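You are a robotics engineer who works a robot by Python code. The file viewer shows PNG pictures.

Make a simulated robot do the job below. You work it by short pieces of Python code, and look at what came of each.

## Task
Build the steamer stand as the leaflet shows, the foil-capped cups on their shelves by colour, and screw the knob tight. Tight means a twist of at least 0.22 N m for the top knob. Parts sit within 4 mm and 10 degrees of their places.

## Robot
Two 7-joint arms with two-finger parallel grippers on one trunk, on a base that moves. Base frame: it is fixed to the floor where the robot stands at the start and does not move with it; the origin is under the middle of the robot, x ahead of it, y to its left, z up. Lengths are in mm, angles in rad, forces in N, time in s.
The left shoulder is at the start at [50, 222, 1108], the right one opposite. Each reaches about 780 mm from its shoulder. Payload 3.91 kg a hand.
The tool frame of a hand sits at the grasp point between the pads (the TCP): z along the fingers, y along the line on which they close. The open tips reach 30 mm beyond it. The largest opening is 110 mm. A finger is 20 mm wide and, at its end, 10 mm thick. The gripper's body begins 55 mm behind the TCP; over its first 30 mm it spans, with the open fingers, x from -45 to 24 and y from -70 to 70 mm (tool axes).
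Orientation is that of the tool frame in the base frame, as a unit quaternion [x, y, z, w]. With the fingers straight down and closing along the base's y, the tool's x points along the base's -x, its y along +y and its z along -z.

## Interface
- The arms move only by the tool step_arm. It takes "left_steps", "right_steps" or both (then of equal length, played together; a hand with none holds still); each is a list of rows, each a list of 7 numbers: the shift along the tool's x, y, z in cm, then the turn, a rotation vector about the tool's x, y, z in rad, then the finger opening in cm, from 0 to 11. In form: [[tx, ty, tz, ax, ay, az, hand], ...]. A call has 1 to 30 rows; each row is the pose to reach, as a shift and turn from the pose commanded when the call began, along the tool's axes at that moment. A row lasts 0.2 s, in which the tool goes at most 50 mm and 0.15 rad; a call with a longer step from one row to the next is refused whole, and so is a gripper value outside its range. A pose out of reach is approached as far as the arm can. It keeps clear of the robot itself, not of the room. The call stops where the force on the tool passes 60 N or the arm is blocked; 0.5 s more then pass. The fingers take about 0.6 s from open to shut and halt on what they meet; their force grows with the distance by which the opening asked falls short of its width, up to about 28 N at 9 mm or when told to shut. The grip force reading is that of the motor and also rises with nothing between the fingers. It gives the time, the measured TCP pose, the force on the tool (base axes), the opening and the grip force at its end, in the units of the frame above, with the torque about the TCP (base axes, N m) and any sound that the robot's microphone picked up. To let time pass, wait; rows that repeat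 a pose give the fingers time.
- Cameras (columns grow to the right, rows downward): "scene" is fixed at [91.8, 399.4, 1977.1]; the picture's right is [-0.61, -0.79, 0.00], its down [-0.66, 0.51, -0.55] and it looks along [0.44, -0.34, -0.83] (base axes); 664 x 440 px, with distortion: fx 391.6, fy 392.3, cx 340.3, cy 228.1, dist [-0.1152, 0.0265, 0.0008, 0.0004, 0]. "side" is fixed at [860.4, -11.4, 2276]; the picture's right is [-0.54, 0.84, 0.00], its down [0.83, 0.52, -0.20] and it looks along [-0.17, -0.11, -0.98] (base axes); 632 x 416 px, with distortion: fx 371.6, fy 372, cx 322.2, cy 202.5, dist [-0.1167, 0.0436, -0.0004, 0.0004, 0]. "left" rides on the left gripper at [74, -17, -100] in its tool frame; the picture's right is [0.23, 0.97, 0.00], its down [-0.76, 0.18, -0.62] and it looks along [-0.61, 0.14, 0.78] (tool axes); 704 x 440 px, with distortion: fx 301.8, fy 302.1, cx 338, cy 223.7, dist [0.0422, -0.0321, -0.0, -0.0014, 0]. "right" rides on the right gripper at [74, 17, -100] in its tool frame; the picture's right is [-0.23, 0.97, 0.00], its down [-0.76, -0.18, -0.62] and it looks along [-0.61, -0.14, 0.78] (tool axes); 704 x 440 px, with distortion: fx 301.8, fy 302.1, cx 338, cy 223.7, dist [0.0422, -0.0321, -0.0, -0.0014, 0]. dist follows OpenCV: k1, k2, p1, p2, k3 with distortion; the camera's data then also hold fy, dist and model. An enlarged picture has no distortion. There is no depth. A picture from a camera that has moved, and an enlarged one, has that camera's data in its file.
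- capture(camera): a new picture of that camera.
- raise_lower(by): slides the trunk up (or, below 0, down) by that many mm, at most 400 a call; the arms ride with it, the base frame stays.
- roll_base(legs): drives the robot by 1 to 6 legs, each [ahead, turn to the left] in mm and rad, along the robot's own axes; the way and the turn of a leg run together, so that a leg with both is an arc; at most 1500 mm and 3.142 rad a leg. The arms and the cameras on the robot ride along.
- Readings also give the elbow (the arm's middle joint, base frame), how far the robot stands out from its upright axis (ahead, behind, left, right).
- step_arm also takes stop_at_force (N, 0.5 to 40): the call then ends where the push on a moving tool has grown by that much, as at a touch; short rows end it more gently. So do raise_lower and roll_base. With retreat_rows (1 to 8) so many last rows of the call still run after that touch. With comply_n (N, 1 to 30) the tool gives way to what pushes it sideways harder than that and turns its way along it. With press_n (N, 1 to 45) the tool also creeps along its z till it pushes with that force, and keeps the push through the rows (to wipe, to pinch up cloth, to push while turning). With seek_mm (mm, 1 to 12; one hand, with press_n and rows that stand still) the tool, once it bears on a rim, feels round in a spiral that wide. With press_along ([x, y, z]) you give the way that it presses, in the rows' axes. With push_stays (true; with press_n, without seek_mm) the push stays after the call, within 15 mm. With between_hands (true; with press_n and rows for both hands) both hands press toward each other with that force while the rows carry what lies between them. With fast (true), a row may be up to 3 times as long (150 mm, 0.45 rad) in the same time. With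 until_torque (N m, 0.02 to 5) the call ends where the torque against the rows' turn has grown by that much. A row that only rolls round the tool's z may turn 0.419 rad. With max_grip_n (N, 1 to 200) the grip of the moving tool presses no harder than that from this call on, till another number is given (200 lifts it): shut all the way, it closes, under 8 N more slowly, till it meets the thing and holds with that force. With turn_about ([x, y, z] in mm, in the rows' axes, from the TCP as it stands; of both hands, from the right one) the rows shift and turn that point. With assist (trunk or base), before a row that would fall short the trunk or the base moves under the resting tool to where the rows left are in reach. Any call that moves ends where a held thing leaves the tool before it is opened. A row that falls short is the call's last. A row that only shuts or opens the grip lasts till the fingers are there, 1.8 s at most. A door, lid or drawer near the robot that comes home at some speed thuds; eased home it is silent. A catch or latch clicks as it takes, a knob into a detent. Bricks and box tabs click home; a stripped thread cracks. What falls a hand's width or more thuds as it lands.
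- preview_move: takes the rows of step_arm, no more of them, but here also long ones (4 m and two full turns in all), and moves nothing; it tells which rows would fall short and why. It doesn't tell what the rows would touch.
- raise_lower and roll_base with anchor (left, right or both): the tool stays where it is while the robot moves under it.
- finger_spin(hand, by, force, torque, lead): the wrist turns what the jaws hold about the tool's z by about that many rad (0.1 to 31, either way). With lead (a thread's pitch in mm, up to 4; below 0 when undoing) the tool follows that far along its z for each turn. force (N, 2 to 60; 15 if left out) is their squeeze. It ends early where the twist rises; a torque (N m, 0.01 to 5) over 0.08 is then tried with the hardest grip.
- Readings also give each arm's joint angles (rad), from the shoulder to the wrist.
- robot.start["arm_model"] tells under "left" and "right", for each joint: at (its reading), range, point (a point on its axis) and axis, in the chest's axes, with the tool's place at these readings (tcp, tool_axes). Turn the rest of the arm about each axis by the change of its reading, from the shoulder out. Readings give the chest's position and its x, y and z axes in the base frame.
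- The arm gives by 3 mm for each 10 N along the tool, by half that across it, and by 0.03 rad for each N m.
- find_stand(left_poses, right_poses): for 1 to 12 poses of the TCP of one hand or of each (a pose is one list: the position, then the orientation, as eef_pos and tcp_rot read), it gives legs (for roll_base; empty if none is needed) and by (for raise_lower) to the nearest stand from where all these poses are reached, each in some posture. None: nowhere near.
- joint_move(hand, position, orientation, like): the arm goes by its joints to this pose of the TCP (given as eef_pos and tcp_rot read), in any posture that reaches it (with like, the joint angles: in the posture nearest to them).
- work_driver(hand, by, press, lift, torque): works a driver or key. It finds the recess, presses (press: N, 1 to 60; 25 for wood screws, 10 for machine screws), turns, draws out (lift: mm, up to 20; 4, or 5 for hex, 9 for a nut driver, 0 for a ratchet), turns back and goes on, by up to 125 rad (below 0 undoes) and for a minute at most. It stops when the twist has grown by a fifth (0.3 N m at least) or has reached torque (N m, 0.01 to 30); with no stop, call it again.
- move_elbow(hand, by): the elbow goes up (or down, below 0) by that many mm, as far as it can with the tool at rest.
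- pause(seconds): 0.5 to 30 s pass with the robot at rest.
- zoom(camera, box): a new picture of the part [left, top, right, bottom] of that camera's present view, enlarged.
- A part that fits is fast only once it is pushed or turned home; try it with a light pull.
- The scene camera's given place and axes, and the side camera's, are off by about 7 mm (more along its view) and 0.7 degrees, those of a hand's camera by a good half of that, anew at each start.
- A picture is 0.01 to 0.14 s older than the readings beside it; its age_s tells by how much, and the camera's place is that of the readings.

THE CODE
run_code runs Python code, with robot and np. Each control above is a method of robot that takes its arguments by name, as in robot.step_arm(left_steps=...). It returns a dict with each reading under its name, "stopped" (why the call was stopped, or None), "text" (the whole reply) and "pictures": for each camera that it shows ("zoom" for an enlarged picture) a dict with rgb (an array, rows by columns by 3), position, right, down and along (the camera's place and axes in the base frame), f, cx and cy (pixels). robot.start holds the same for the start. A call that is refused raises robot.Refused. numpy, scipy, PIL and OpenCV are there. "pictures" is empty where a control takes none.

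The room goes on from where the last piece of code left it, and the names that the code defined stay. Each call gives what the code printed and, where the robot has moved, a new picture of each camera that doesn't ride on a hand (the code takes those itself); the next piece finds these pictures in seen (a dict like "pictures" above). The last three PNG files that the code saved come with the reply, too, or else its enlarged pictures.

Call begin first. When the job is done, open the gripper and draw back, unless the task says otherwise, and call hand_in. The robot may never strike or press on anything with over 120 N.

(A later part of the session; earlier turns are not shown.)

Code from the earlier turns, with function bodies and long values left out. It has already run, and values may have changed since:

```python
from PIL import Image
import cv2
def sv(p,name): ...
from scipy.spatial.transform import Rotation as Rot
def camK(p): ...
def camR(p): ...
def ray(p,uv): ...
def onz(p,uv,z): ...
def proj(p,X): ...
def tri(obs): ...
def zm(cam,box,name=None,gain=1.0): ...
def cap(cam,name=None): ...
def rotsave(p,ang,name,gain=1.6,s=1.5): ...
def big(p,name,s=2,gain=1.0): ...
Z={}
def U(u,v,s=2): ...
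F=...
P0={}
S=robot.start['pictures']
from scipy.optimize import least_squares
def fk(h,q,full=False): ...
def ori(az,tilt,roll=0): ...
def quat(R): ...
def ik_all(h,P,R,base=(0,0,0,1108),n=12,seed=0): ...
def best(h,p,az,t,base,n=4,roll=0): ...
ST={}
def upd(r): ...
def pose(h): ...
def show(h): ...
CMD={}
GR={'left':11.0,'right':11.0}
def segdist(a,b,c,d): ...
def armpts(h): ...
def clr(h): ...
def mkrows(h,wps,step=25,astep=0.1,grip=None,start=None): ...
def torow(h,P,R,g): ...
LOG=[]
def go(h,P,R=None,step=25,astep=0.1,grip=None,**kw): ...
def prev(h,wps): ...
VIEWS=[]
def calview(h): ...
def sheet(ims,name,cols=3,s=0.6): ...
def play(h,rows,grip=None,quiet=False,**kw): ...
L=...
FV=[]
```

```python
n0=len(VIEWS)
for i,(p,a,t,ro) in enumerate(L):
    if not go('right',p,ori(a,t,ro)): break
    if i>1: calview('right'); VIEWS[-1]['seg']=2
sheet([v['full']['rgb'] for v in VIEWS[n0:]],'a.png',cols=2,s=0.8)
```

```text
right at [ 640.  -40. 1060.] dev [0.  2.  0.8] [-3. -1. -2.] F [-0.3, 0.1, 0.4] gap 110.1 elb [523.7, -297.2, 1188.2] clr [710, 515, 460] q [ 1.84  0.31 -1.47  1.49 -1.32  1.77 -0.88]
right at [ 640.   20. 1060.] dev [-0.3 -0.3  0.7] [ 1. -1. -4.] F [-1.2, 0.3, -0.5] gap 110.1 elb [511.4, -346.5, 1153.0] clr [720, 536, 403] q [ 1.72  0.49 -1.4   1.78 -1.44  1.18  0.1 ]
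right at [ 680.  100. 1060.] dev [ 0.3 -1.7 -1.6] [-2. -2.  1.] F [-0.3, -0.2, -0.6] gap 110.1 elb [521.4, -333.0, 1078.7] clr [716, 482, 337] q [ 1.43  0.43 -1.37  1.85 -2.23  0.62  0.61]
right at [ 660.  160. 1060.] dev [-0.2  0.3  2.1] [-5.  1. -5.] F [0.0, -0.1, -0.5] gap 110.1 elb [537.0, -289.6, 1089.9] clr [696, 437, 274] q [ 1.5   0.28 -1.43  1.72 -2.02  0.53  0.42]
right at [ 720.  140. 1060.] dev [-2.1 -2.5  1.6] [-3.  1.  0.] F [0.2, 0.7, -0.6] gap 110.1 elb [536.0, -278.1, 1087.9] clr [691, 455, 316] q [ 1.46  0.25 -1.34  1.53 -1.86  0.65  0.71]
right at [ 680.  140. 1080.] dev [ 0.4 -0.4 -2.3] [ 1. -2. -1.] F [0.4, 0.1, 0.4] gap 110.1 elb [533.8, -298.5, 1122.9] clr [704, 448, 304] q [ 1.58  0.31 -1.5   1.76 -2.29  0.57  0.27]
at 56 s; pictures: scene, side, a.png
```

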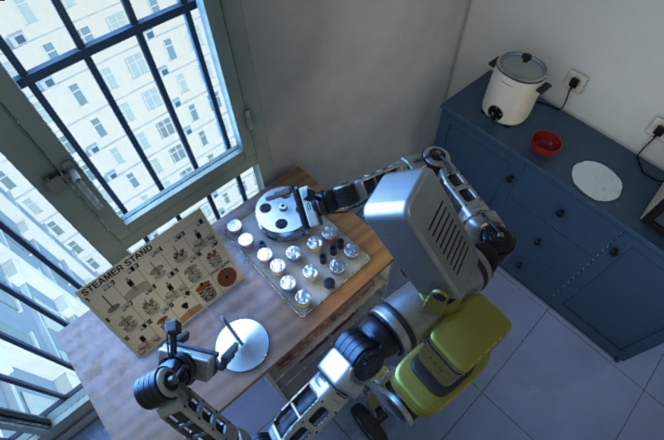

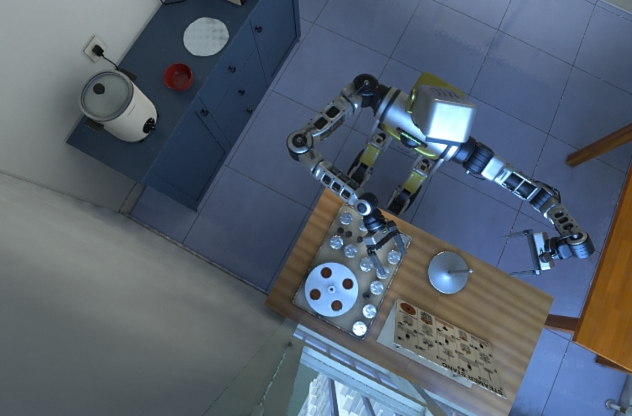

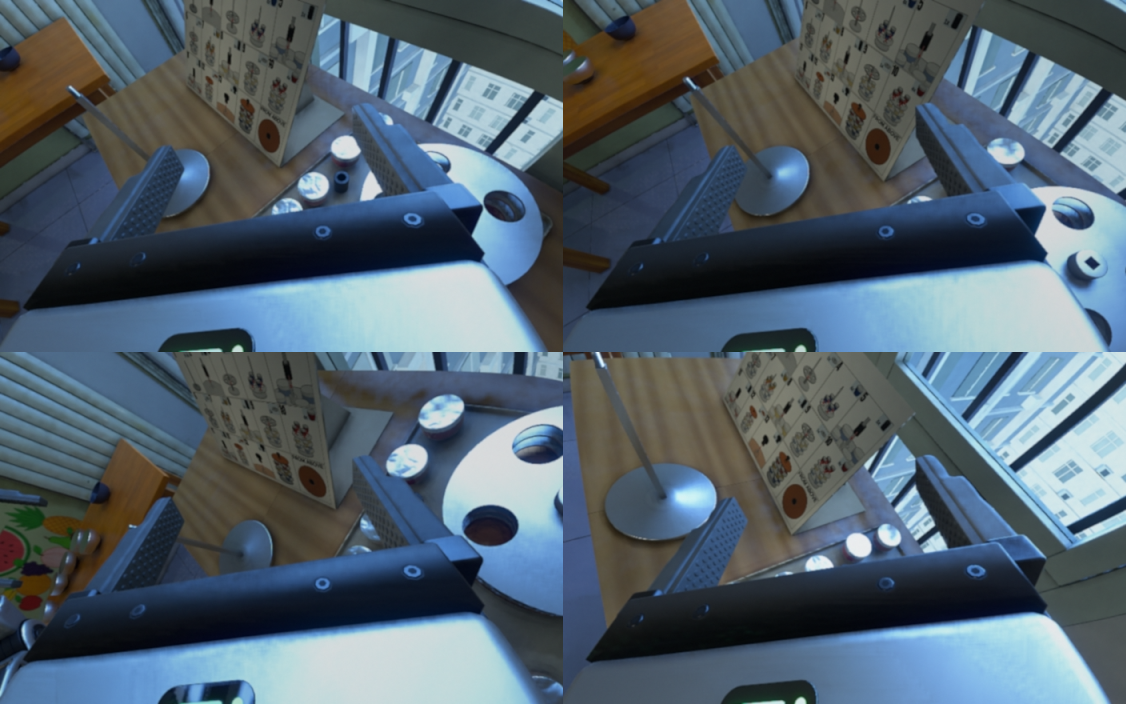

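```python
O=np.array([872.,710,1024]); ex_=np.array([911,299,1024.])-O; ex_/=np.linalg.norm(ex_)
ey_=np.array([760,284,768.])-[911,299,1024]; ey_-=ex_*(ey_@ex_); ey_/=np.linalg.norm(ey_)
SC=2.0; W_,H_=960,720; O=O-ex_*30-ey_*30
def Hplane(p):
    K,_=camK(p); R=camR(p)
    return K@R@np.c_[ex_/SC,ey_/SC,O-np.array(p['position'])]
def gray(p): return cv2.cvtColor(p['rgb'],cv2.COLOR_RGB2GRAY).astype('float32')
def warp(p,H):
    g=cv2.warpPerspective(gray(p),H,(W_,H_),flags=cv2.INTER_CUBIC|cv2.WARP_INVERSE_MAP)
    m=cv2.warpPerspective(np.ones(p['rgb'].shape[:2],'float32'),H,(W_,H_),flags=cv2.INTER_LINEAR|cv2.WARP_INVERSE_MAP)>0.99
    return g,m
acc=np.zeros((H_,W_));wt=np.zeros((H_,W_))
for t in FV[0]['tiles']:
    g,m=warp(t,Hplane(t)); acc+=g*m; wt+=m
REF=(acc/np.maximum(wt,1)).astype('float32')
def n8(g):
    b=cv2.GaussianBlur(g,(0,0),25); return np.clip(128+140*(g-b)/(b+5),0,255).astype('uint8')
sift=cv2.SIFT_create(); kR,dR=sift.detectAndCompute(n8(REF),None)
pts=cv2.goodFeaturesToTrack(n8(REF),260,0.03,22,blockSize=9)[:,0].round().astype(int)
pts=[p for p in pts if 85<p[0]<870 and 80<p[1]<635]
def match_tile(t):
    H=Hplane(t); g,m=warp(t,H)
    if m.sum()<20000: return []
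    k,d=sift.detectAndCompute(n8(g),m.astype('uint8'))
    if d is None or len(k)<10: return []
    ms=[a for a,b in cv2.BFMatcher().knnMatch(dR,d,k=2) if a.distance<0.85*b.distance and np.linalg.norm(np.subtract(kR[a.queryIdx].pt,k[a.trainIdx].pt))<90]
    if len(ms)<12: return []
    H2,inl=cv2.findHomography(np.float32([kR[a.queryIdx].pt for a in ms]),np.float32([k[a.trainIdx].pt for a in ms]),cv2.RANSAC,2.5)
    if H2 is None or inl.sum()<12: return []
    H=H@H2; g,m=warp(t,H); out=[]; w=16; s=5
    gb=cv2.GaussianBlur(g,(0,0),1.0); rb=cv2.GaussianBlur(REF,(0,0),1.2)
    for i,(x,y) in enumerate(pts):
        if not m[y-w-s:y+w+s+1,x-w-s:x+w+s+1].all(): continue
        c=cv2.matchTemplate(gb[y-w-s:y+w+s+1,x-w-s:x+w+s+1],rb[y-w:y+w+1,x-w:x+w+1],cv2.TM_CCOEFF_NORMED)
        a,b=np.unravel_index(c.argmax(),c.shape)
        if c[a,b]<0.88 or min(a,b)==0 or max(a,b)==2*s: continue
        dx=0.5*(c[a,b-1]-c[a,b+1])/(c[a,b-1]-2*c[a,b]+c[a,b+1]); dy=0.5*(c[a-1,b]-c[a+1,b])/(c[a-1,b]-2*c[a,b]+c[a+1,b])
        q=H@np.array([x+b-s+dx,y+a-s+dy,1]); q=q[:2]/q[2]
        out.append((i,(q[0]-t['cx'])/t['f'],(q[1]-t['cy'])/t.get('fy',t['f'])))
    return out
for v in VIEWS+FV:
    v['obs']=[match_tile(t) for t in v['tiles']]
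    print(v['h'],[len(o) for o in v['obs']])
Image.fromarray(n8(REF)).save('a.png')
t=VIEWS[0]['tiles']
for x in t: print({k:v for k,v in x.items() if k!='rgb'})
for v in VIEWS[:3]+VIEWS[-2:]:
    f=v['full']; print(v['Rm'].T@(f['position']-v['Pm']), (camR(f)@v['Rm']).round(4).tolist())
```

```text
left [142, 0, 84]
left [89, 10, 86]
left [95, 27, 113]
left [29, 33, 78]
left [107, 0, 72]
left [105, 29, 113]
left [127, 0, 77]
left [92, 0, 65]
left [68, 8, 78]
left [40, 80, 119]
left [0, 137, 70]
left [70, 51, 129]
right [131, 14, 149]
right [53, 90, 149]
right [105, 35, 151]
right [134, 11, 151]
scene [118, 82, 110, 96]
side [144, 145]
{'position': array([ 631.9,  355.1, 1227.9]), 'right': array([ 0.13, -0.97,  0.19]), 'down': array([-0.95, -0.18, -0.27]), 'along': array([ 0.29, -0.14, -0.95]), 'f': 584.6, 'cx': 676.7, 'cy': 448.5, 'age_s': 0.039}
{'position': array([ 631.9,  355.1, 1227.9]), 'right': array([ 0.13, -0.97,  0.19]), 'down': array([-0.95, -0.18, -0.27]), 'along': array([ 0.29, -0.14, -0.95]), 'f': 540.7, 'cx': -25.1, 'cy': 445.9, 'age_s': 0.039}
{'position': array([ 631.9,  355.1, 1227.9]), 'right': array([ 0.13, -0.97,  0.19]), 'down': array([-0.95, -0.18, -0.27]), 'along': array([ 0.29, -0.14, -0.95]), 'f': 609.3, 'cx': 323.2, 'cy': 447.8, 'age_s': 0.039}
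[ 74.48 -16.5  -99.61] [[0.2284, 0.9736, -0.0013], [-0.7631, 0.1782, -0.6212], [-0.6045, 0.1428, 0.7837]]
[ 73.59 -17.21 -99.03] [[0.2251, 0.9743, -0.0], [-0.7613, 0.1759, -0.6241], [-0.6081, 0.1405, 0.7813]]
[ 74.02 -15.12 -99.73] [[0.2255, 0.9742, 0.0005], [-0.7616, 0.1766, -0.6236], [-0.6076, 0.1402, 0.7818]]
[ 74.02  16.44 -99.88] [[-0.2278, 0.9737, -0.0003], [-0.7624, -0.1786, -0.6219], [-0.6056, -0.1414, 0.7831]]
[  76.4    19.18 -100.73] [[-0.226, 0.9741, -0.0032], [-0.7599, -0.1783, -0.6251], [-0.6095, -0.1389, 0.7805]]
at 56 s; pictures: a.png
```

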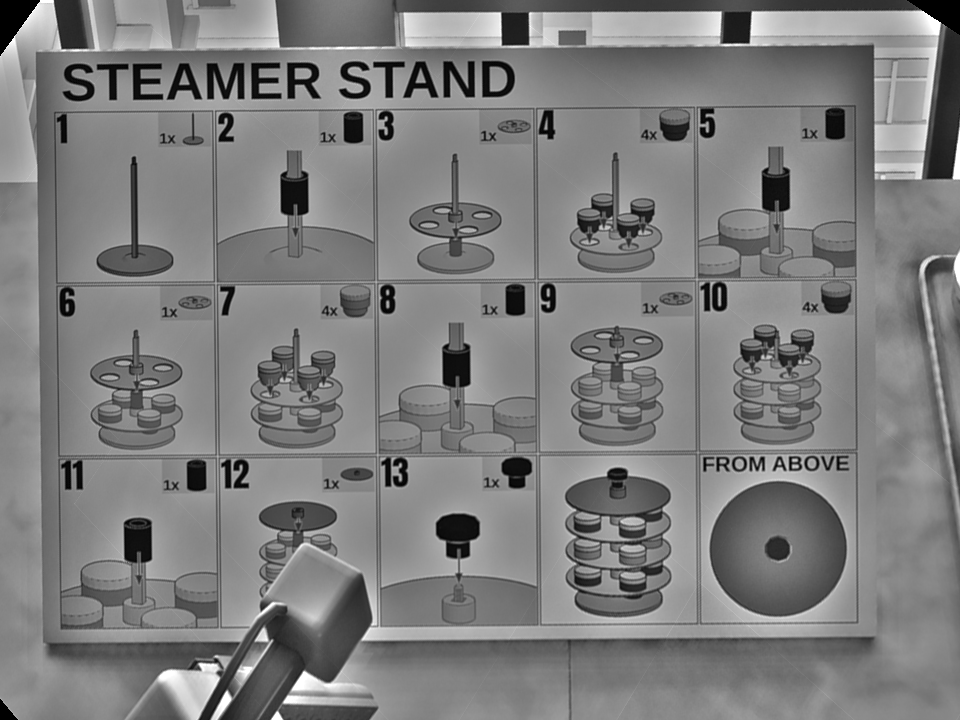

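```python
PT=np.array(pts,float)
NOM={'left':(np.array([74,-17,-100.]),None),'right':(np.array([74,17,-100.]),None)}
for h in NOM:
    Ms=[camR(v['full'])@v['Rm'] for v in VIEWS if v['h']==h]
    NOM[h]=(NOM[h][0],Rot.from_matrix(np.array(Ms)).mean().as_matrix())
for h in('scene','side'): NOM[h]=(np.array(S[h]['position']),camR(S[h]))
ALL=VIEWS+FV
for v in ALL:
    o=np.array([x for t in v['obs'] for x in t]); v['i']=o[:,0].astype(int); v['n']=o[:,1:]
def rv(x): return Rot.from_rotvec(x).as_matrix()
def leaf(x):
    u=(PT[:,0]-480)/SC; w=(PT[:,1]-360)/SC; d=1+x[9]*u*1e-5+x[10]*w*1e-5
    a=(u*(1+x[6]*.01)+x[8]*.01*w)/d; b=w*(1+x[7]*.01)/d
    return O+ex_*240+ey_*180+x[:3]+(np.outer(a,ex_)+np.outer(b,ey_))@rv(x[3:6]*.01).T
def camof(h,e,P=None,R=None):
    t,M=NOM[h]; t=t+e[:3]; M=M@rv(e[3:]*.01)
    if P is None: return t,M
    return P+R@t, M@R.T
HS=['left','right','scene','side']
def solve(mode):
    def f(x):
        X=leaf(x[:11]); E={h:x[11+6*k:17+6*k] for k,h in enumerate(HS)}; out=[]
        for k,h in enumerate(HS): out+= [E[h][:3]/(3 if k<2 else 7),E[h][3:]/(0.5 if k<2 else 1.0)]
        for j,v in enumerate(ALL):
            if v['h'] in('scene','side'):
                c,M=camof(v['h'],E[v['h']]); sg=0.3/1800
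            else:
                d=x[53+6*j:59+6*j]
                if mode=='cmd':
                    s=x[35+6*v['seg']:41+6*v['seg']]; P=v['Pc']+s[:3]; R=rv(s[3:]*.01)@v['Rc']
                elif mode=='meas': P,R=v['Pm'],v['Rm']
                else:
                    R=camR(v['full']).T@NOM[v['h']][1]; P=v['full']['position']-R@NOM[v['h']][0]
                c,M=camof(v['h'],E[v['h']],P+d[:3],rv(d[3:]*.01)@R); sg=0.3/600
                out+=[d[:3]/0.7,d[3:]/0.25]
            Y=(X[v['i']]-c)@M.T; out.append(((Y[:,:2]/Y[:,2:]-v['n'])/sg).ravel()*0.5)
        out.append(x[35:53]/np.tile([1,1,1,.3,.3,.3],3))
        return np.concatenate(out)
    s=least_squares(f,np.zeros(53+6*len(VIEWS)),loss='soft_l1',f_scale=2,max_nfev=25)
    x=s.x; D=x[53:].reshape(-1,6)
    print(mode,'cost',s.cost,'res',np.median(np.abs(s.fun)),'pose rms',np.sqrt((D**2).mean(0)))
    for k,h in enumerate(HS): print(' ',h,x[11+6*k:17+6*k])
    print('  seg',x[35:53]); return x
XS={m:solve(m) for m in('cmd','meas','pic')}
print(XS['cmd'][53:].reshape(-1,6))
```

```text
cmd cost 123.15262584166896 res 0.0670115710441066 pose rms [0.58 0.7  0.76 0.15 0.28 0.19]
  left [ 1.39  2.89  2.08 -0.01 -0.33  0.22]
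  right [-2.22  4.97 -3.51 -0.07  0.45  0.11]
  scene [ 4.97 -0.84 -5.   -0.47 -1.1   0.77]
  side [ 0.05 -0.32  4.37 -0.47 -0.02  0.34]
  seg [-0.68  0.57 -0.82  0.09  0.04  0.01  0.7  -0.22  0.02 -0.02 -0.39  0.05 -0.12 -0.31  0.81 -0.1  -0.01 -0.05]
meas cost 103.54943662498702 res 0.06521345184876126 pose rms [0.45 0.51 0.73 0.1  0.11 0.1 ]
  left [ 1.41  2.33  2.56 -0.16 -0.13  0.1 ]
  right [-1.35  6.64 -3.23 -0.48  0.25  0.04]
  scene [ 4.81 -3.62 -3.25 -0.6  -1.15  0.51]
  side [ 2.36 -2.15  5.63 -0.6  -0.08  0.08]
  seg [-0.  0.  0.  0. -0.  0. -0. -0. -0. -0.  0. -0. -0.  0. -0.  0. -0. -0.]
pic cost 107.64995976293937 res 0.06742457845690386 pose rms [0.47 0.5  0.77 0.08 0.09 0.08]
  left [ 1.75  1.84  3.2  -0.19 -0.15  0.15]
  right [-1.8   7.35 -2.91 -0.5   0.31  0.07]
  scene [ 5.01 -3.96 -2.84 -0.55 -1.17  0.45]
  side [ 2.89 -2.04  6.52 -0.54 -0.07  0.04]
  seg [-0. -0. -0.  0. -0.  0. -0. -0.  0.  0. -0. -0.  0.  0.  0. -0. -0.  0.]
[[ 0.73 -0.17  0.09 -0.1   0.32 -0.15]
 [-0.7  -0.88  0.52  0.06 -0.57 -0.17]
 [-0.07 -0.17  0.06 -0.34  0.09  0.07]
 [ 0.23  1.09  0.37  0.11 -0.09  0.12]
 [-0.33  1.02 -0.74  0.07  0.26  0.02]
 [-0.17 -0.34 -0.81  0.22 -0.11  0.11]
 [ 1.02 -0.93 -1.42 -0.03 -0.27 -0.08]
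 [ 0.22  0.48 -0.34 -0.13  0.62  0.14]
 [ 0.38 -0.12  0.94  0.04 -0.16  0.28]
 [-0.24 -0.71  0.88  0.13 -0.21 -0.41]
 [-0.09  0.76 -0.88  0.17  0.31 -0.14]
 [-0.89  0.31  0.61 -0.19 -0.37  0.2 ]
 [ 0.12 -0.45 -0.49 -0.08 -0.06  0.31]
 [-0.13  0.57  1.49 -0.19  0.05 -0.21]
 [-1.07 -1.16  0.12  0.19  0.04 -0.09]
 [ 0.99  0.73 -0.32  0.01 -0.04 -0.02]]
at 56 s; pictures: none, as the robot has not moved
```

```python
xe=(XS['meas']+XS['pic'])/2
EE={h:xe[11+6*k:17+6*k] for k,h in enumerate(HS)}
def fix(p,h):
    q=dict(p)
    if h in('scene','side'): c,M=camof(h,EE[h])
    else:
        R=camR(p).T@NOM[h][1]; P=np.array(p['position'])-R@NOM[h][0]
        Pm,Rm=pose(h)
        if np.linalg.norm(Pm-P)<5: P=(P+Pm)/2; R=Rot.from_matrix(np.array([R,Rm])).mean().as_matrix()
        c,M=camof(h,EE[h],P,R); q['P']=P;q['R']=R
    q['position']=c;q['right'],q['down'],q['along']=M; q['h']=h; return q
for k in Z: Z[k]=fix(Z[k],'side' if k.startswith('sd') else 'scene')
for k,o in F.items():
    X,e=tri([(Z[a],U(u,v)) for a,u,v in o]); P0[k]=X; print(k,X,e)
P0['R4']=onz(Z['sc1'],U(118,571),P0['R3'][2]); print(P0['R4'])
SF={h:fix(S[h],h) for h in S}
def zat(h,X,mm,name=None,s=2,gain=1.0):
    full=cap(h); f=fix(full,h); uv=proj(f,X)[0]; d=(np.array(X)-f['position'])@f['along']
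    Hh,Ww=full['rgb'].shape[:2]
    hw=max(mm*f['f']/d,Ww/12+0.5); hh=hw*Hh/Ww
    cx=np.clip(uv[0],hw,Ww-hw); cy=np.clip(uv[1],hh,Hh-hh)
    p=fix(zm(h,[max(0,cx-hw),max(0,cy-hh),min(Ww,cx+hw),min(Hh,cy+hh)]),h)
    if name: big(p,name,s,gain)
    return p
ROD=P0['stud'][:2].copy()
pr=zat('right',P0['stud'],30,'a.png')
pl=zat('left',P0['stud'],30,'b.png')
cap('left','c.png')
```

```text
hub [872.83  43.61 845.69] [0.3, 0.3]
h1 [830.59  -6.87 827.7 ] [0.2, 0.2]
h2 [821.99  86.26 828.12] [0.3, 0.3]
h3 [915.18  94.23 827.93] [0.4, 0.4]
h4 [923.37   1.39 827.73] [0.2, 0.2]
sp4 [820.98 176.42 789.37] [0.1, 0.1]
sp1 [655.54 -47.82 790.06] [0.3, 0.3]
sp2 [650.02 -11.51 790.48] [0.1, 0.1]
sp3 [644.39  36.91 790.02] [0.3, 0.3]
knob [554.62  79.05 788.13] [0.4, 0.4]
B1 [601.39 -54.68 797.81] [0.5, 0.5]
B2 [583.31  21.67 797.35] [0.2, 0.2]
B3 [717.14 110.09 797.76] [0.1, 0.1]
B4 [634.2  189.07 797.44] [0.3, 0.3]
Y1 [704.24  28.97 797.7 ] [0.2, 0.2]
Y2 [622.14 106.11 797.75] [0.2, 0.2]
Y3 [561.75 177.78 799.83] [0.1, 0.1]
Y4 [708.26 181.12 796.77] [0.2, 0.2]
R1 [705.84 -36.01 797.47] [0.3, 0.3]
R2 [772.1  192.22 796.79] [0.4, 0.4]
R3 [865.65 214.65 796.9 ] [0.3, 0.3]
stud [ 563.18  417.92 1007.12] [0.0, 0.0]
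foot [562.63 419.74 755.66] [0.1, 0.1]
[942.   216.36 796.9 ]
at 56 s; pictures: a.png, b.png, c.png
```

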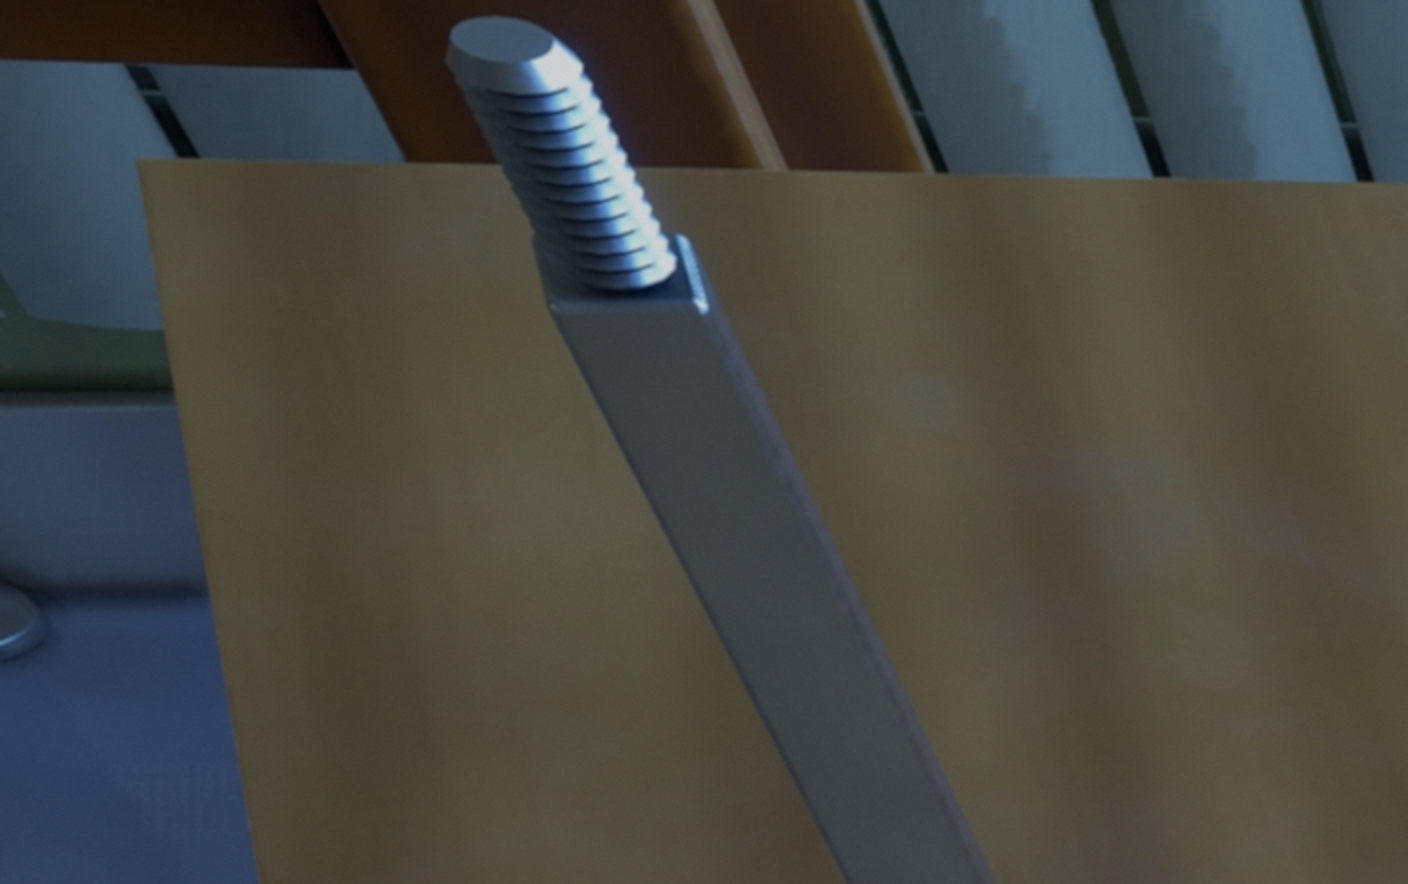

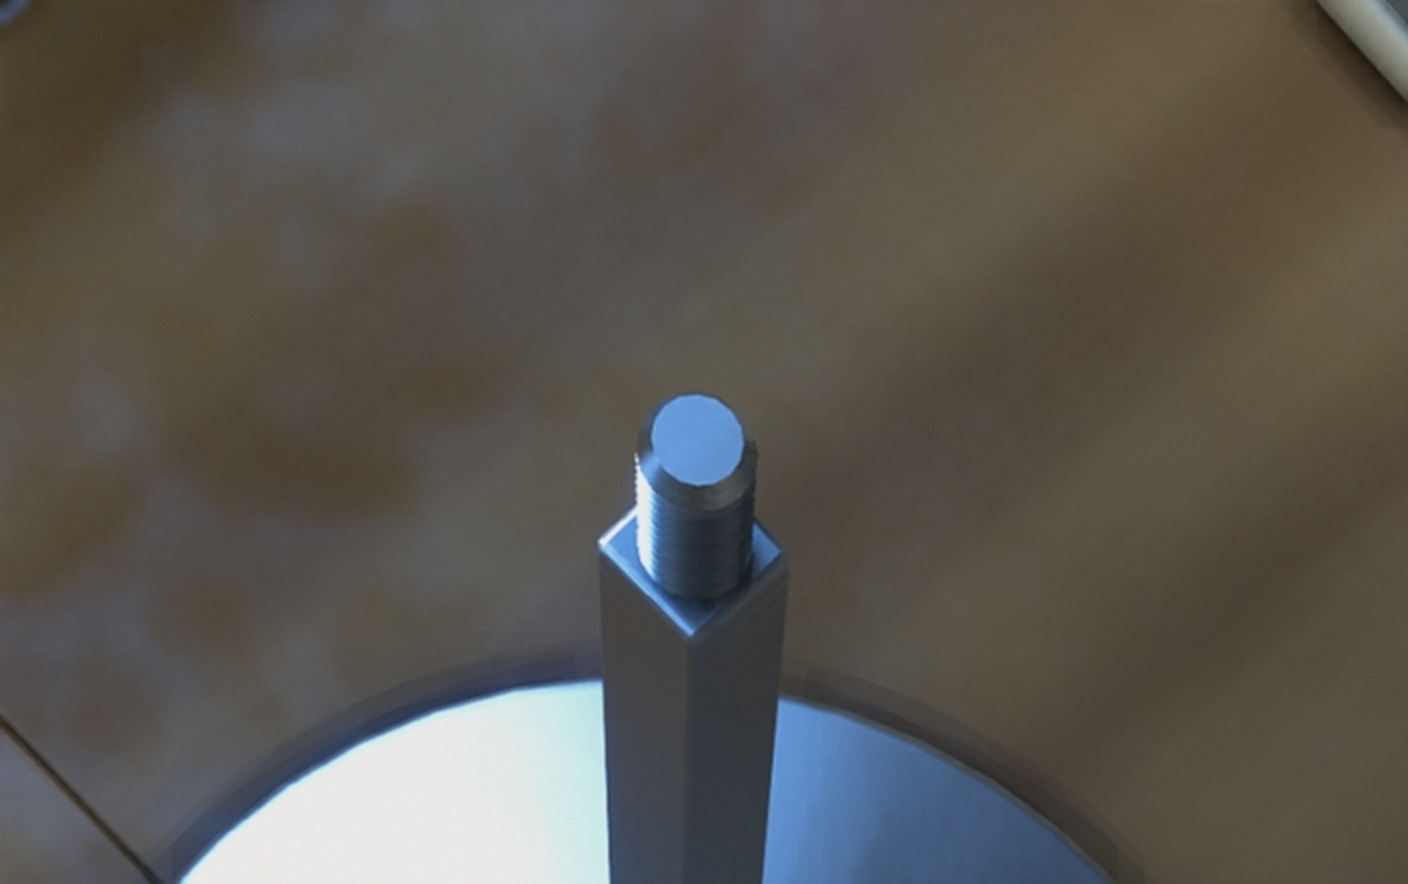

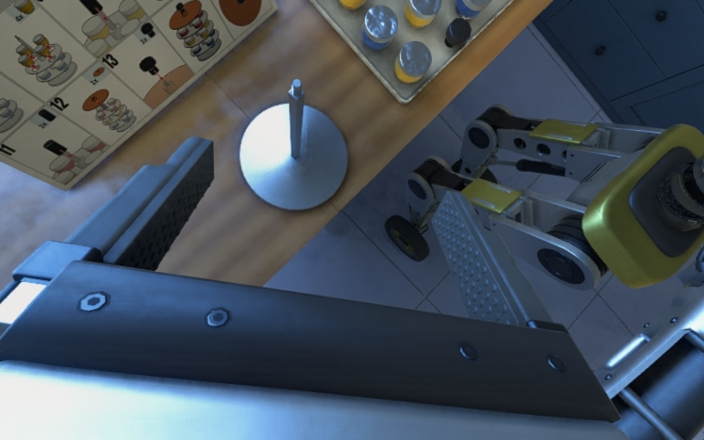

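```python
X,e=tri([(pr,U(501,40)),(pl,U(697,440)),(Z['sd3'],U(852,386)),(Z['sc3'],U(409,166))]); print('stud',X,e)
print(onz(pl,U(697,440),X[2]),onz(pr,U(501,40),X[2]))
# near-right corner in right view = (+x,-y) corner ; in left view it is hidden; (-x,-y) corner seen in both
C1,e=tri([(pr,U(552,313)),(pl,U(789,558))]); print(C1,e)
zs=C1[2]
A=[onz(pl,U(*uv),zs) for uv in ((598,548),(692,643),(789,558))]; B=[onz(pr,U(*uv),zs) for uv in ((552,313),(709,313),(687,237))]
for Q in (A,B):
    print(np.array(Q)); 
    for a,b in ((0,1),(1,2)): d=Q[b]-Q[a]; print(np.linalg.norm(d),np.degrees(np.arctan2(d[1],d[0])))
    print('centre',(Q[0]+Q[2])/2, np.degrees(np.arctan2(*(Q[2]-Q[0])[1::-1])))
print('stud dia',np.linalg.norm(onz(pl,U(636,460),X[2]-1.5)-onz(pl,U(757,460),X[2]-1.5)))
c=P0['hub']
for k in('h1','h2','h3','h4'): d=P0[k]-c; print(k,np.linalg.norm(d[:2]),np.degrees(np.arctan2(d[1],d[0])))
Q=np.array([onz(Z['sd1'],U(*uv),c[2]) for uv in((498,378),(526,394),(509,423),(482,407))]); print(Q,[np.linalg.norm(Q[i]-Q[i-1]) for i in range(4)])
def dia(k,a,b,z): return np.linalg.norm(onz(Z[k],U(*a),z)-onz(Z[k],U(*b),z))
print('hub',dia('sd1',(459,401),(549,401),845),'plate',dia('sd1',(192,403),(811,403),828),'hole',dia('sd1',(374,206),(507,206),828),'cup',dia('sd1',(830,108),(980,108),797),'sp',dia('sd1',(873,478),(951,478),790),'spin',dia('sd1',(889,478),(935,478),790),'knob',dia('sd2',(719,310),(830,306),788),'base',dia('sd3',(570,160),(570,641),755))
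ps=zat('left',[563,418,756],40,'a.png')
big(zat('scene',P0['hub']-[0,0,50],40),'b.png',gain=1.3)
```

```text
stud [ 563.13  418.11 1008.3 ] [0.6, 0.7, 0.6, 0.5]
[ 563.56  418.64 1008.3 ] [ 562.67  419.14 1008.3 ]
[558.85 413.54 991.79] [0.3, 0.3]
[[567.54 424.   991.79]
 [558.54 422.95 991.79]
 [559.2  413.63 991.79]]
9.064990999268758 -173.37118253450544
9.345149121577224 -85.96622881878987
centre [563.37 418.82 991.79] -128.83548257796332
[[558.56 413.32 991.79]
 [568.21 414.26 991.79]
 [567.21 424.34 991.79]]
9.696215937526436 5.55770604719104
10.136130476690315 95.65978932541368
centre [562.89 418.83 991.79] 51.88172059018594
stud dia 7.956061785161748
h1 65.82460895477286 -129.91539035699142
h2 66.35324294860445 140.00950980018212
h3 65.99334950772374 50.079148500300214
h4 65.8620513002786 -39.87823869751865
[[867.64  38.62 845.69]
 [867.07  49.04 845.69]
 [877.84  49.23 845.69]
 [878.24  39.1  845.69]] [np.float64(10.61139913196278), np.float64(10.434427736750711), np.float64(10.769689319361747), np.float64(10.137110099274333)]
hub 29.364519503227278 plate 204.33182534466835 hole 44.297349448611044 cup 51.3145511829065 sp 26.355664313378558 spin 15.543084060587445 knob 38.50401911298683 base 169.85513487913653
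at 56 s; pictures: a.png, b.png
```

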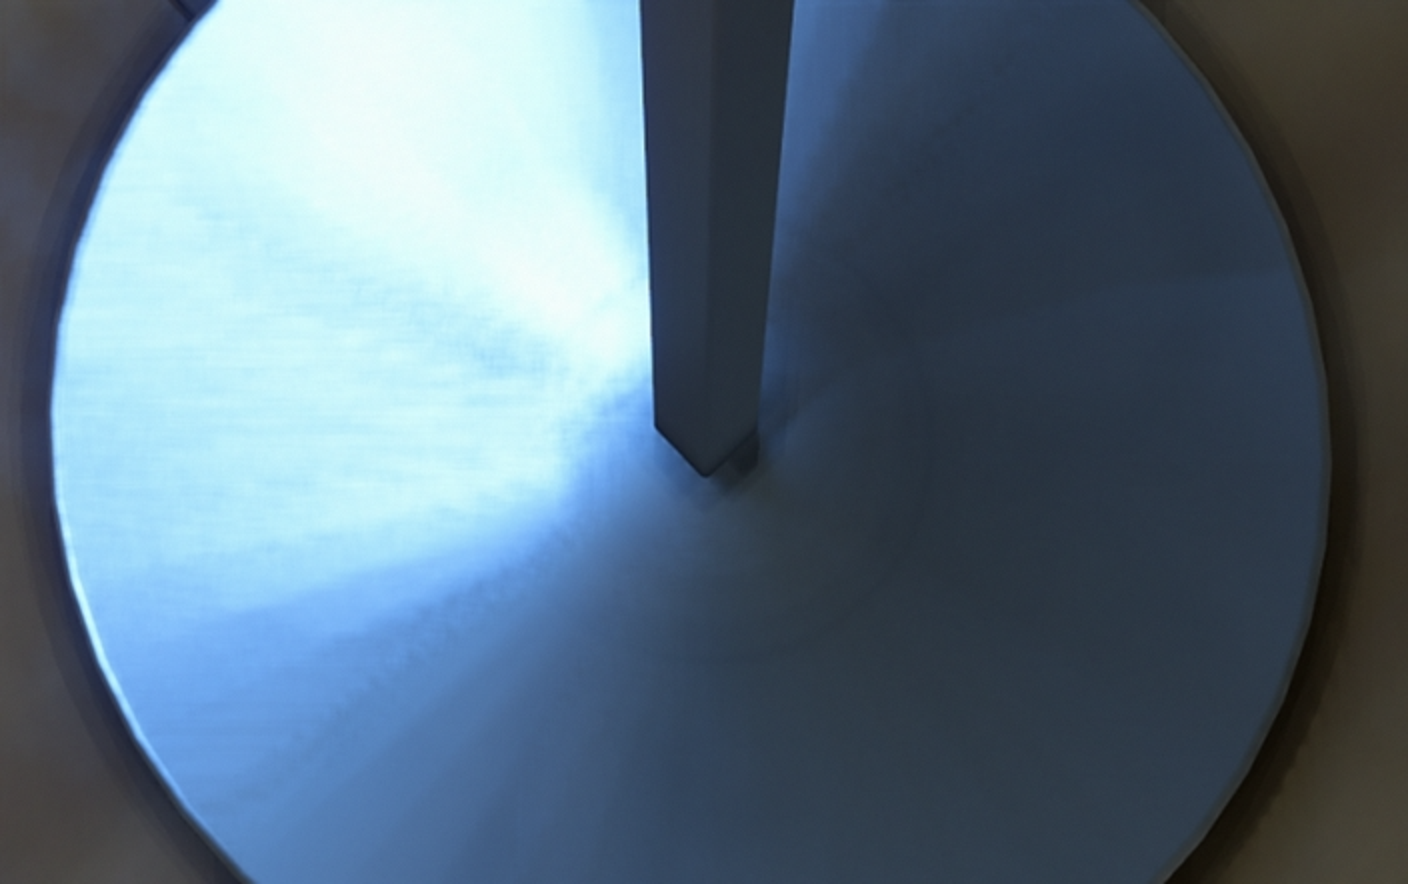

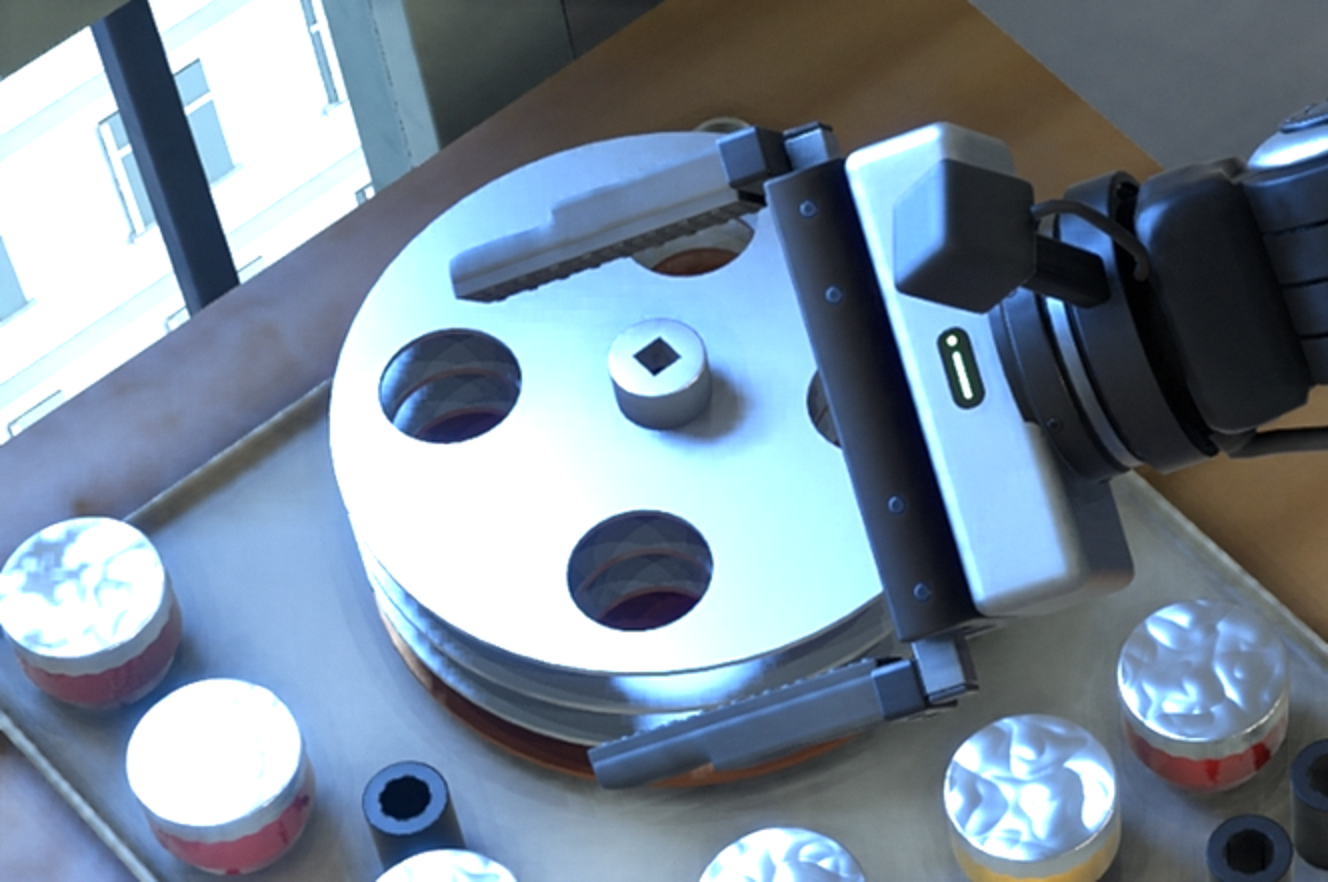

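```python
ROD=np.array([563.1,418.7]); BASE=(197,-1,-0.008,1108)
for p,a,t,ro in [((520,-180,1020),75,90,0),((520,-180,1020),75,105,0),((500,150,980),70,105,0),((520,170,980),75,100,0),((480,150,980),65,105,0)]:
    o=ik_all('right',p,ori(a,t,ro),BASE,n=5); print(p,a,t,[(round(a,2),b,c.round()) for a,b,c in o[:2]])
print(prev('right',[((560,0,1040),ori(70,90)),((520,-180,1020),ori(75,95))]))
print(prev('right',[((560,0,1040),ori(70,90)),((500,150,980),ori(70,105))]))
print(prev('left',[((520,300,1110),ori(-60,20)),((650,-11.5,950),ori(-81.4,0)),((650,-11.5,803),ori(-81.4,0))]))
```

```text
(520, -180, 1020) 75 90 [(0.23, array([ 1.35,  1.63, -1.71,  2.29,  0.13,  0.68, -2.03]), array([ 245., -522., 1105.])), (0.23, array([ 0.79,  1.63, -1.18,  2.29,  0.19,  0.69, -2.08]), array([ 248., -522., 1114.]))]
(520, -180, 1020) 75 105 [(0.3, array([-0.16,  0.37,  0.34,  2.22,  2.16, -1.25,  2.08]), array([ 219., -337.,  833.])), (0.3, array([-0.24,  0.6 ,  0.25,  2.22, -0.8 ,  1.06, -1.23]), array([ 206., -395.,  867.]))]
(500, 150, 980) 70 105 [(0.43, array([ 0.15,  0.14, -0.95,  2.09, -2.22,  0.27, -0.63]), array([ 300., -249.,  816.])), (0.43, array([ 0.5 ,  0.31, -1.27,  2.09, -0.74, -0.21, -1.87]), array([ 388., -297.,  857.]))]
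(520, 170, 980) 75 100 [(0.51, array([ 0.94,  0.32, -1.56,  2.  , -0.93, -0.35, -1.3 ]), array([ 478., -299.,  937.])), (0.51, array([ 0.76,  0.3 , -1.39,  2.  , -0.62, -0.23, -1.75]), array([ 447., -295.,  900.]))]
(480, 150, 980) 65 105 [(0.37, array([-0.1 ,  0.02, -0.89,  2.15, -2.3 ,  0.36, -0.81]), array([ 228., -213.,  810.])), (0.37, array([ 0.48,  0.3 , -1.36,  2.15, -0.89, -0.39, -1.81]), array([ 383., -294.,  853.]))]
every row is in reach
every row is in reach
left hand would fall short: row 2, 3 (row 2: the arm would meet the other arm; short by 146.0 mm and 0.192 rad; another posture of the arm reaches the last pose; with assist the robot looks for a place from which the rows are in reach)
at 56 s; pictures: scene, side
```

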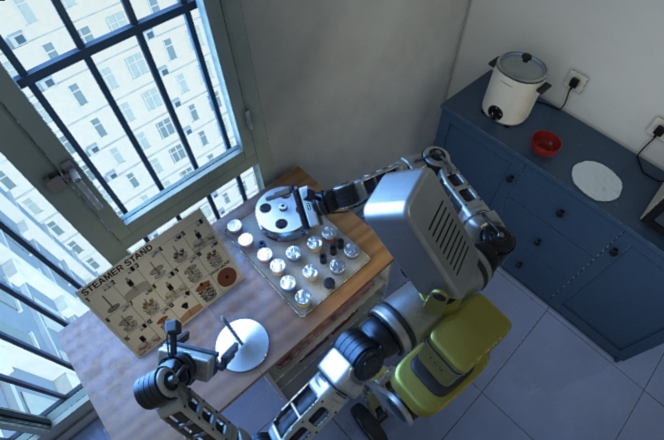

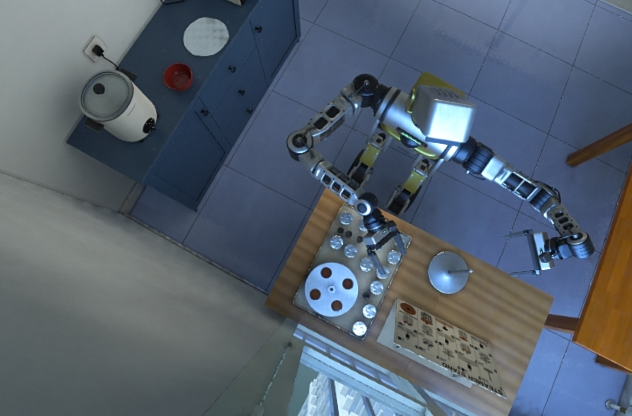

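```python
print('cabinet',onz(SF['side'],(143,183),850),onz(SF['side'],(247,20),850))
RPARK=((560,-230,1040),ori(82,92))
go('right',(600,0,1050),ori(72,85)); go('right',*RPARK)
def wp(h,wps,step=25,astep=0.1,grip=None,check=True,**kw):
    wps=[(np.array(p,float),R) for p,R in wps]
    if check:
        t=prev(h,wps)
        if 'every row is in reach' not in t: print('PREVIEW:',t); return False
    return play(h,mkrows(h,wps,step,astep),grip,**kw)
Rs=ori(-81.4,0)
wp('left',[((540,300,1120),ori(-60,20)),((630,100,1020),ori(-75,5))])
wp('left',[((650,-11.5,870),Rs)],grip=3.6)
def mark(p,Xs,name,s=2,gain=1.0,circ=()):
    im=cv2.resize(np.clip(p['rgb']*float(gain),0,255).astype('uint8'),None,fx=s,fy=s,interpolation=cv2.INTER_CUBIC)
    for X in Xs:
        u=(proj(p,X)[0]+.5)*s-.5; cv2.drawMarker(im,(int(round(u[0])),int(round(u[1]))),(255,0,0),cv2.MARKER_CROSS,14,1)
    for c,r in circ:
        a=np.linspace(0,2*np.pi,48,endpoint=False); u=(proj(p,np.array(c)+r*np.c_[np.cos(a),np.sin(a),0*a])+.5)*s-.5
        for q in u:
            if np.all(np.abs(q)<1e4): cv2.circle(im,(int(round(q[0]*8)),int(round(q[1]*8))),8,(0,255,0),-1,cv2.LINE_AA,3)
    if name: Image.fromarray(im).save(name)
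    return im
def T2B(p,x): return p['P']+p['R']@np.array(x,float)
p=fix(zm('left',[160,0,520,260]),'left')
mark(p,[T2B(p,[sx*10,sy*ST['left_finger_gap']/2,30]) for sx in(-1,1) for sy in(-1,1)],'a.png',circ=[(P0[k],13) for k in('sp1','sp2','sp3')],gain=1.3)
```

```text
cabinet [ 932.34 -825.65  850.  ] [  79.68 -903.68  850.  ]
right at [ 600.    0. 1050.] dev [-1.4 -0.4 -0.5] [ 1.  1. -3.] F [-0.1, 0.5, -0.8] gap 110.1 elb [440.6, -447.7, 1079.1] clr [724, 602, 422] q [ 1.38  0.92 -1.55  2.2  -2.05  0.05  0.32]
right at [ 560. -230. 1040.] dev [ 0.1 -1.2  1.8] [0. 1. 3.] F [-0.5, -0.4, -0.2] gap 110.1 elb [259.7, -511.1, 1032.3] clr [724, 839, 651] q [-0.04  1.29 -0.04  1.97 -0.26  1.05 -1.56]
left at [ 630.  100. 1020.] dev [4.6 0.  2.8] [ 0. -1.  5.] F [0.0, 0.5, 0.5] gap 109.8 elb [489.0, 363.2, 1221.0] clr [228, 228, 326] q [-1.13  2.56  1.32  1.75 -1.2   1.42 -0.18]
PREVIEW: left hand would fall short: row 1 (row 1: joint 1, 2 at its end (1 is at the shoulder); short by 184.0 mm and 0.14 rad; another posture of the arm reaches the last pose; with assist the robot looks for a place from which the rows are in reach)
at 65 s; pictures: scene, side, a.png
```

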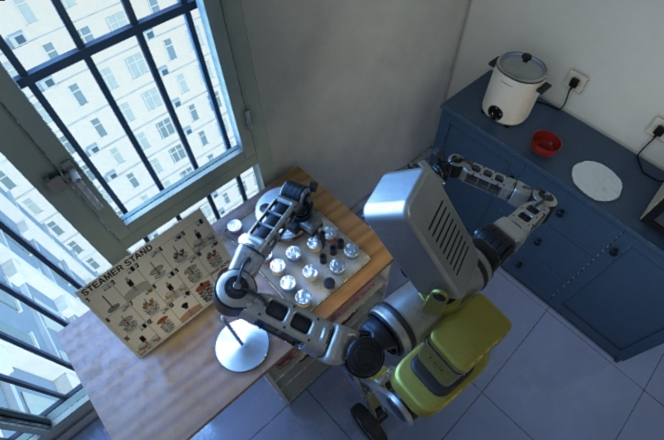

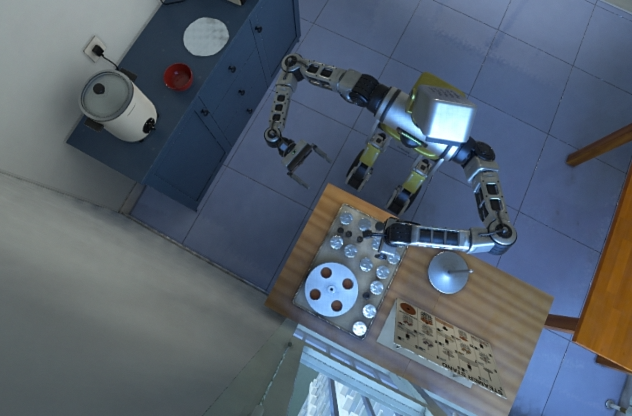

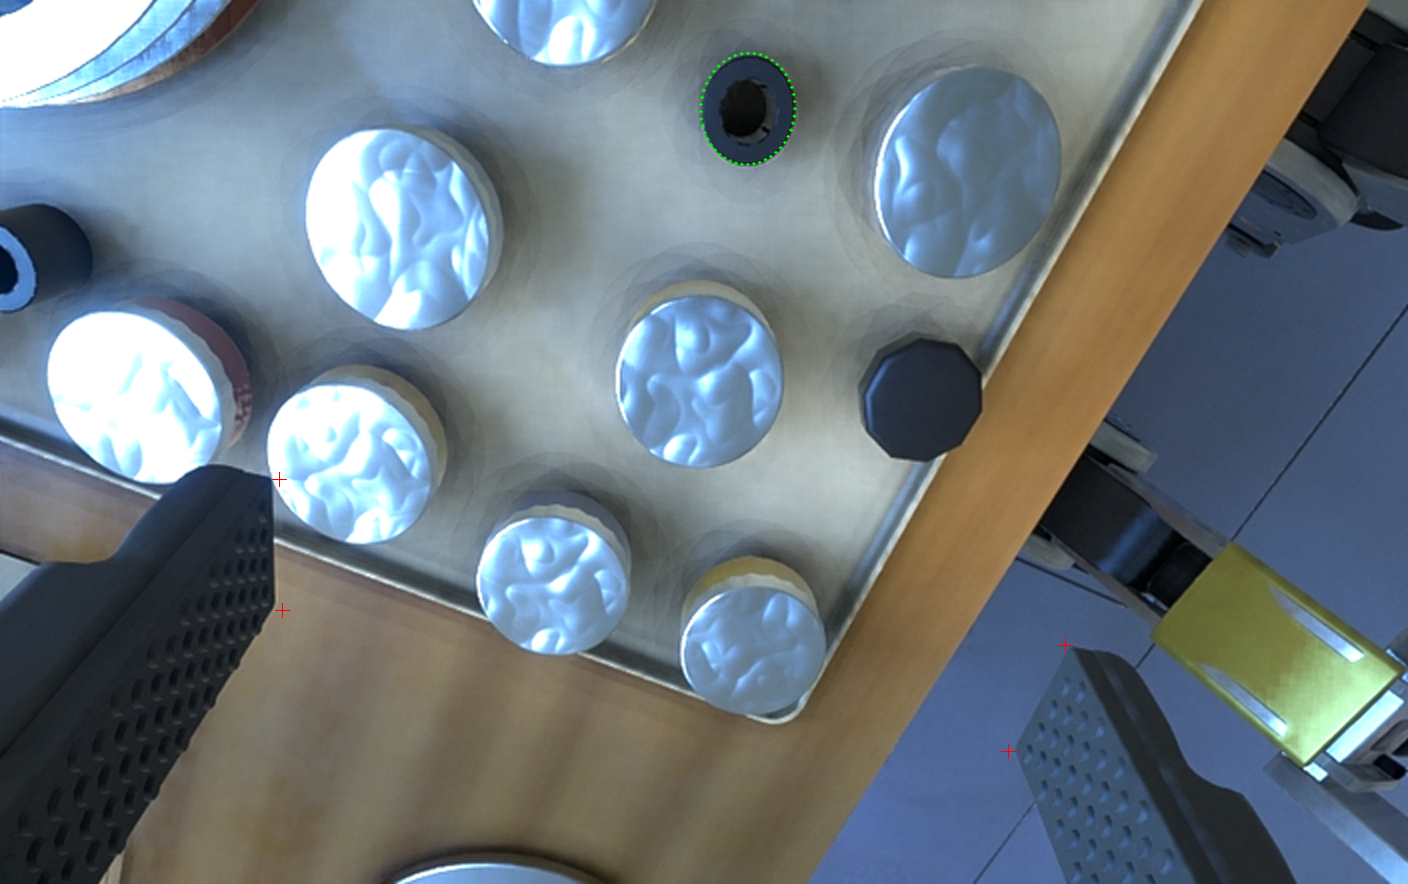

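```python
wp('left',[((600,300,1130),ori(-50,30)),((620,480,1150),ori(-30,55))])
q=np.array(ST['left_joint angles']); like=q.copy(); like[0]=1.3; like[2]=q[2]-(1.3-q[0]); print(like,fk('left',like)[0],fk('left',q)[0])
```

```text
left at [ 620.  480. 1150.] dev [-2.6 -0.1  1.2] [-1. -1.  8.] F [-0.3, 0.5, -0.3] gap 109.8 elb [243.2, 518.9, 1096.7] clr [328, 277, 157] q [-0.56  1.44  1.16  1.62 -1.18  1.33 -0.5 ]
[ 1.3   1.44 -0.7   1.62 -1.18  1.33 -0.5 ] [461.48 401.31  50.14] [417.2  483.23  29.49]
at 69 s; pictures: scene, side
```

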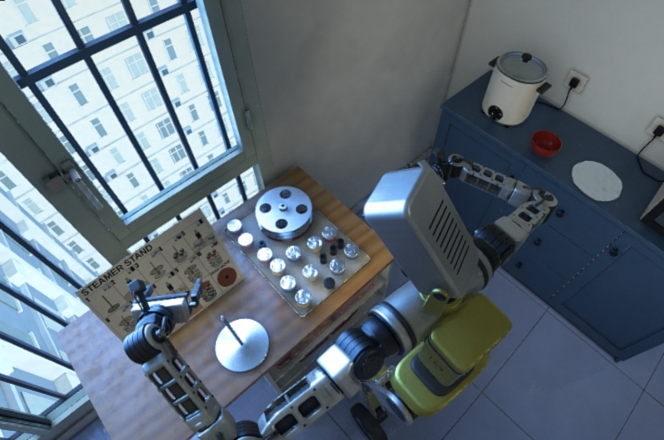

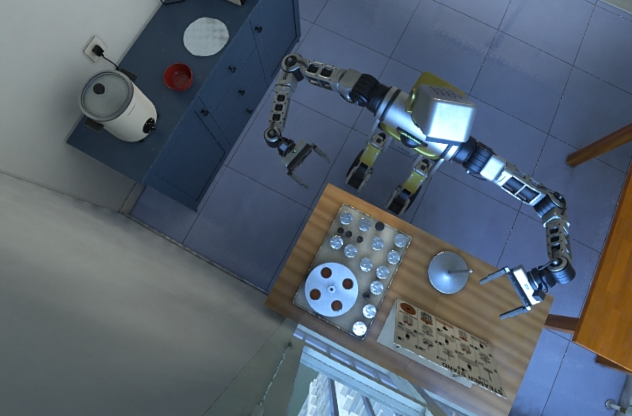

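```python
def jm(h,P,R,like=None):
    kw={} if like is None else dict(like=[float(x) for x in like])
    r=upd(robot.joint_move(hand=h,position=[float(x) for x in P],orientation=quat(R),**kw))
    Pm,Rm=pose(h); CMD[h]=(np.array(P,float),R)
    print(r['stopped'],Pm-P,Rot.from_matrix(Rm@R.T).as_rotvec(),ST[h+'_joint angles'],ST[h+'_elbow'],clr(h))
Pq,Rq=fk('left',like); C=np.array(ST['chest position']);A=np.array(ST['chest axes']).T
u_,s_,v_=np.linalg.svd(A@Rq)
jm('left',C+A@Pq+[0,0,10],u_@v_,like)
wp('left',[((630,270,1120),ori(-55,30))])
print(prev('left',[((630,100,1020),ori(-75,5)),((650,-11.5,870),Rs),((650,-11.5,803),Rs)]))
```

```text
None [-0.21  0.19  0.32] [ 0. -0. -0.] [1.206, 1.4, -0.559, 1.613, -1.218, 1.375, -0.482] [311.9, 510.7, 1119.9] [284, 249, 194]
left at [ 630.  270. 1120.] dev [ 0.9  0.2 -1. ] [-1. -1. -1.] F [0.1, -0.6, -0.4] gap 109.8 elb [392.2, 481.8, 1108.1] clr [204, 187, 195] q [ 1.34  1.12 -0.7   1.85 -1.37  1.71 -0.19]
every row is in reach
at 75 s; pictures: scene, side
```

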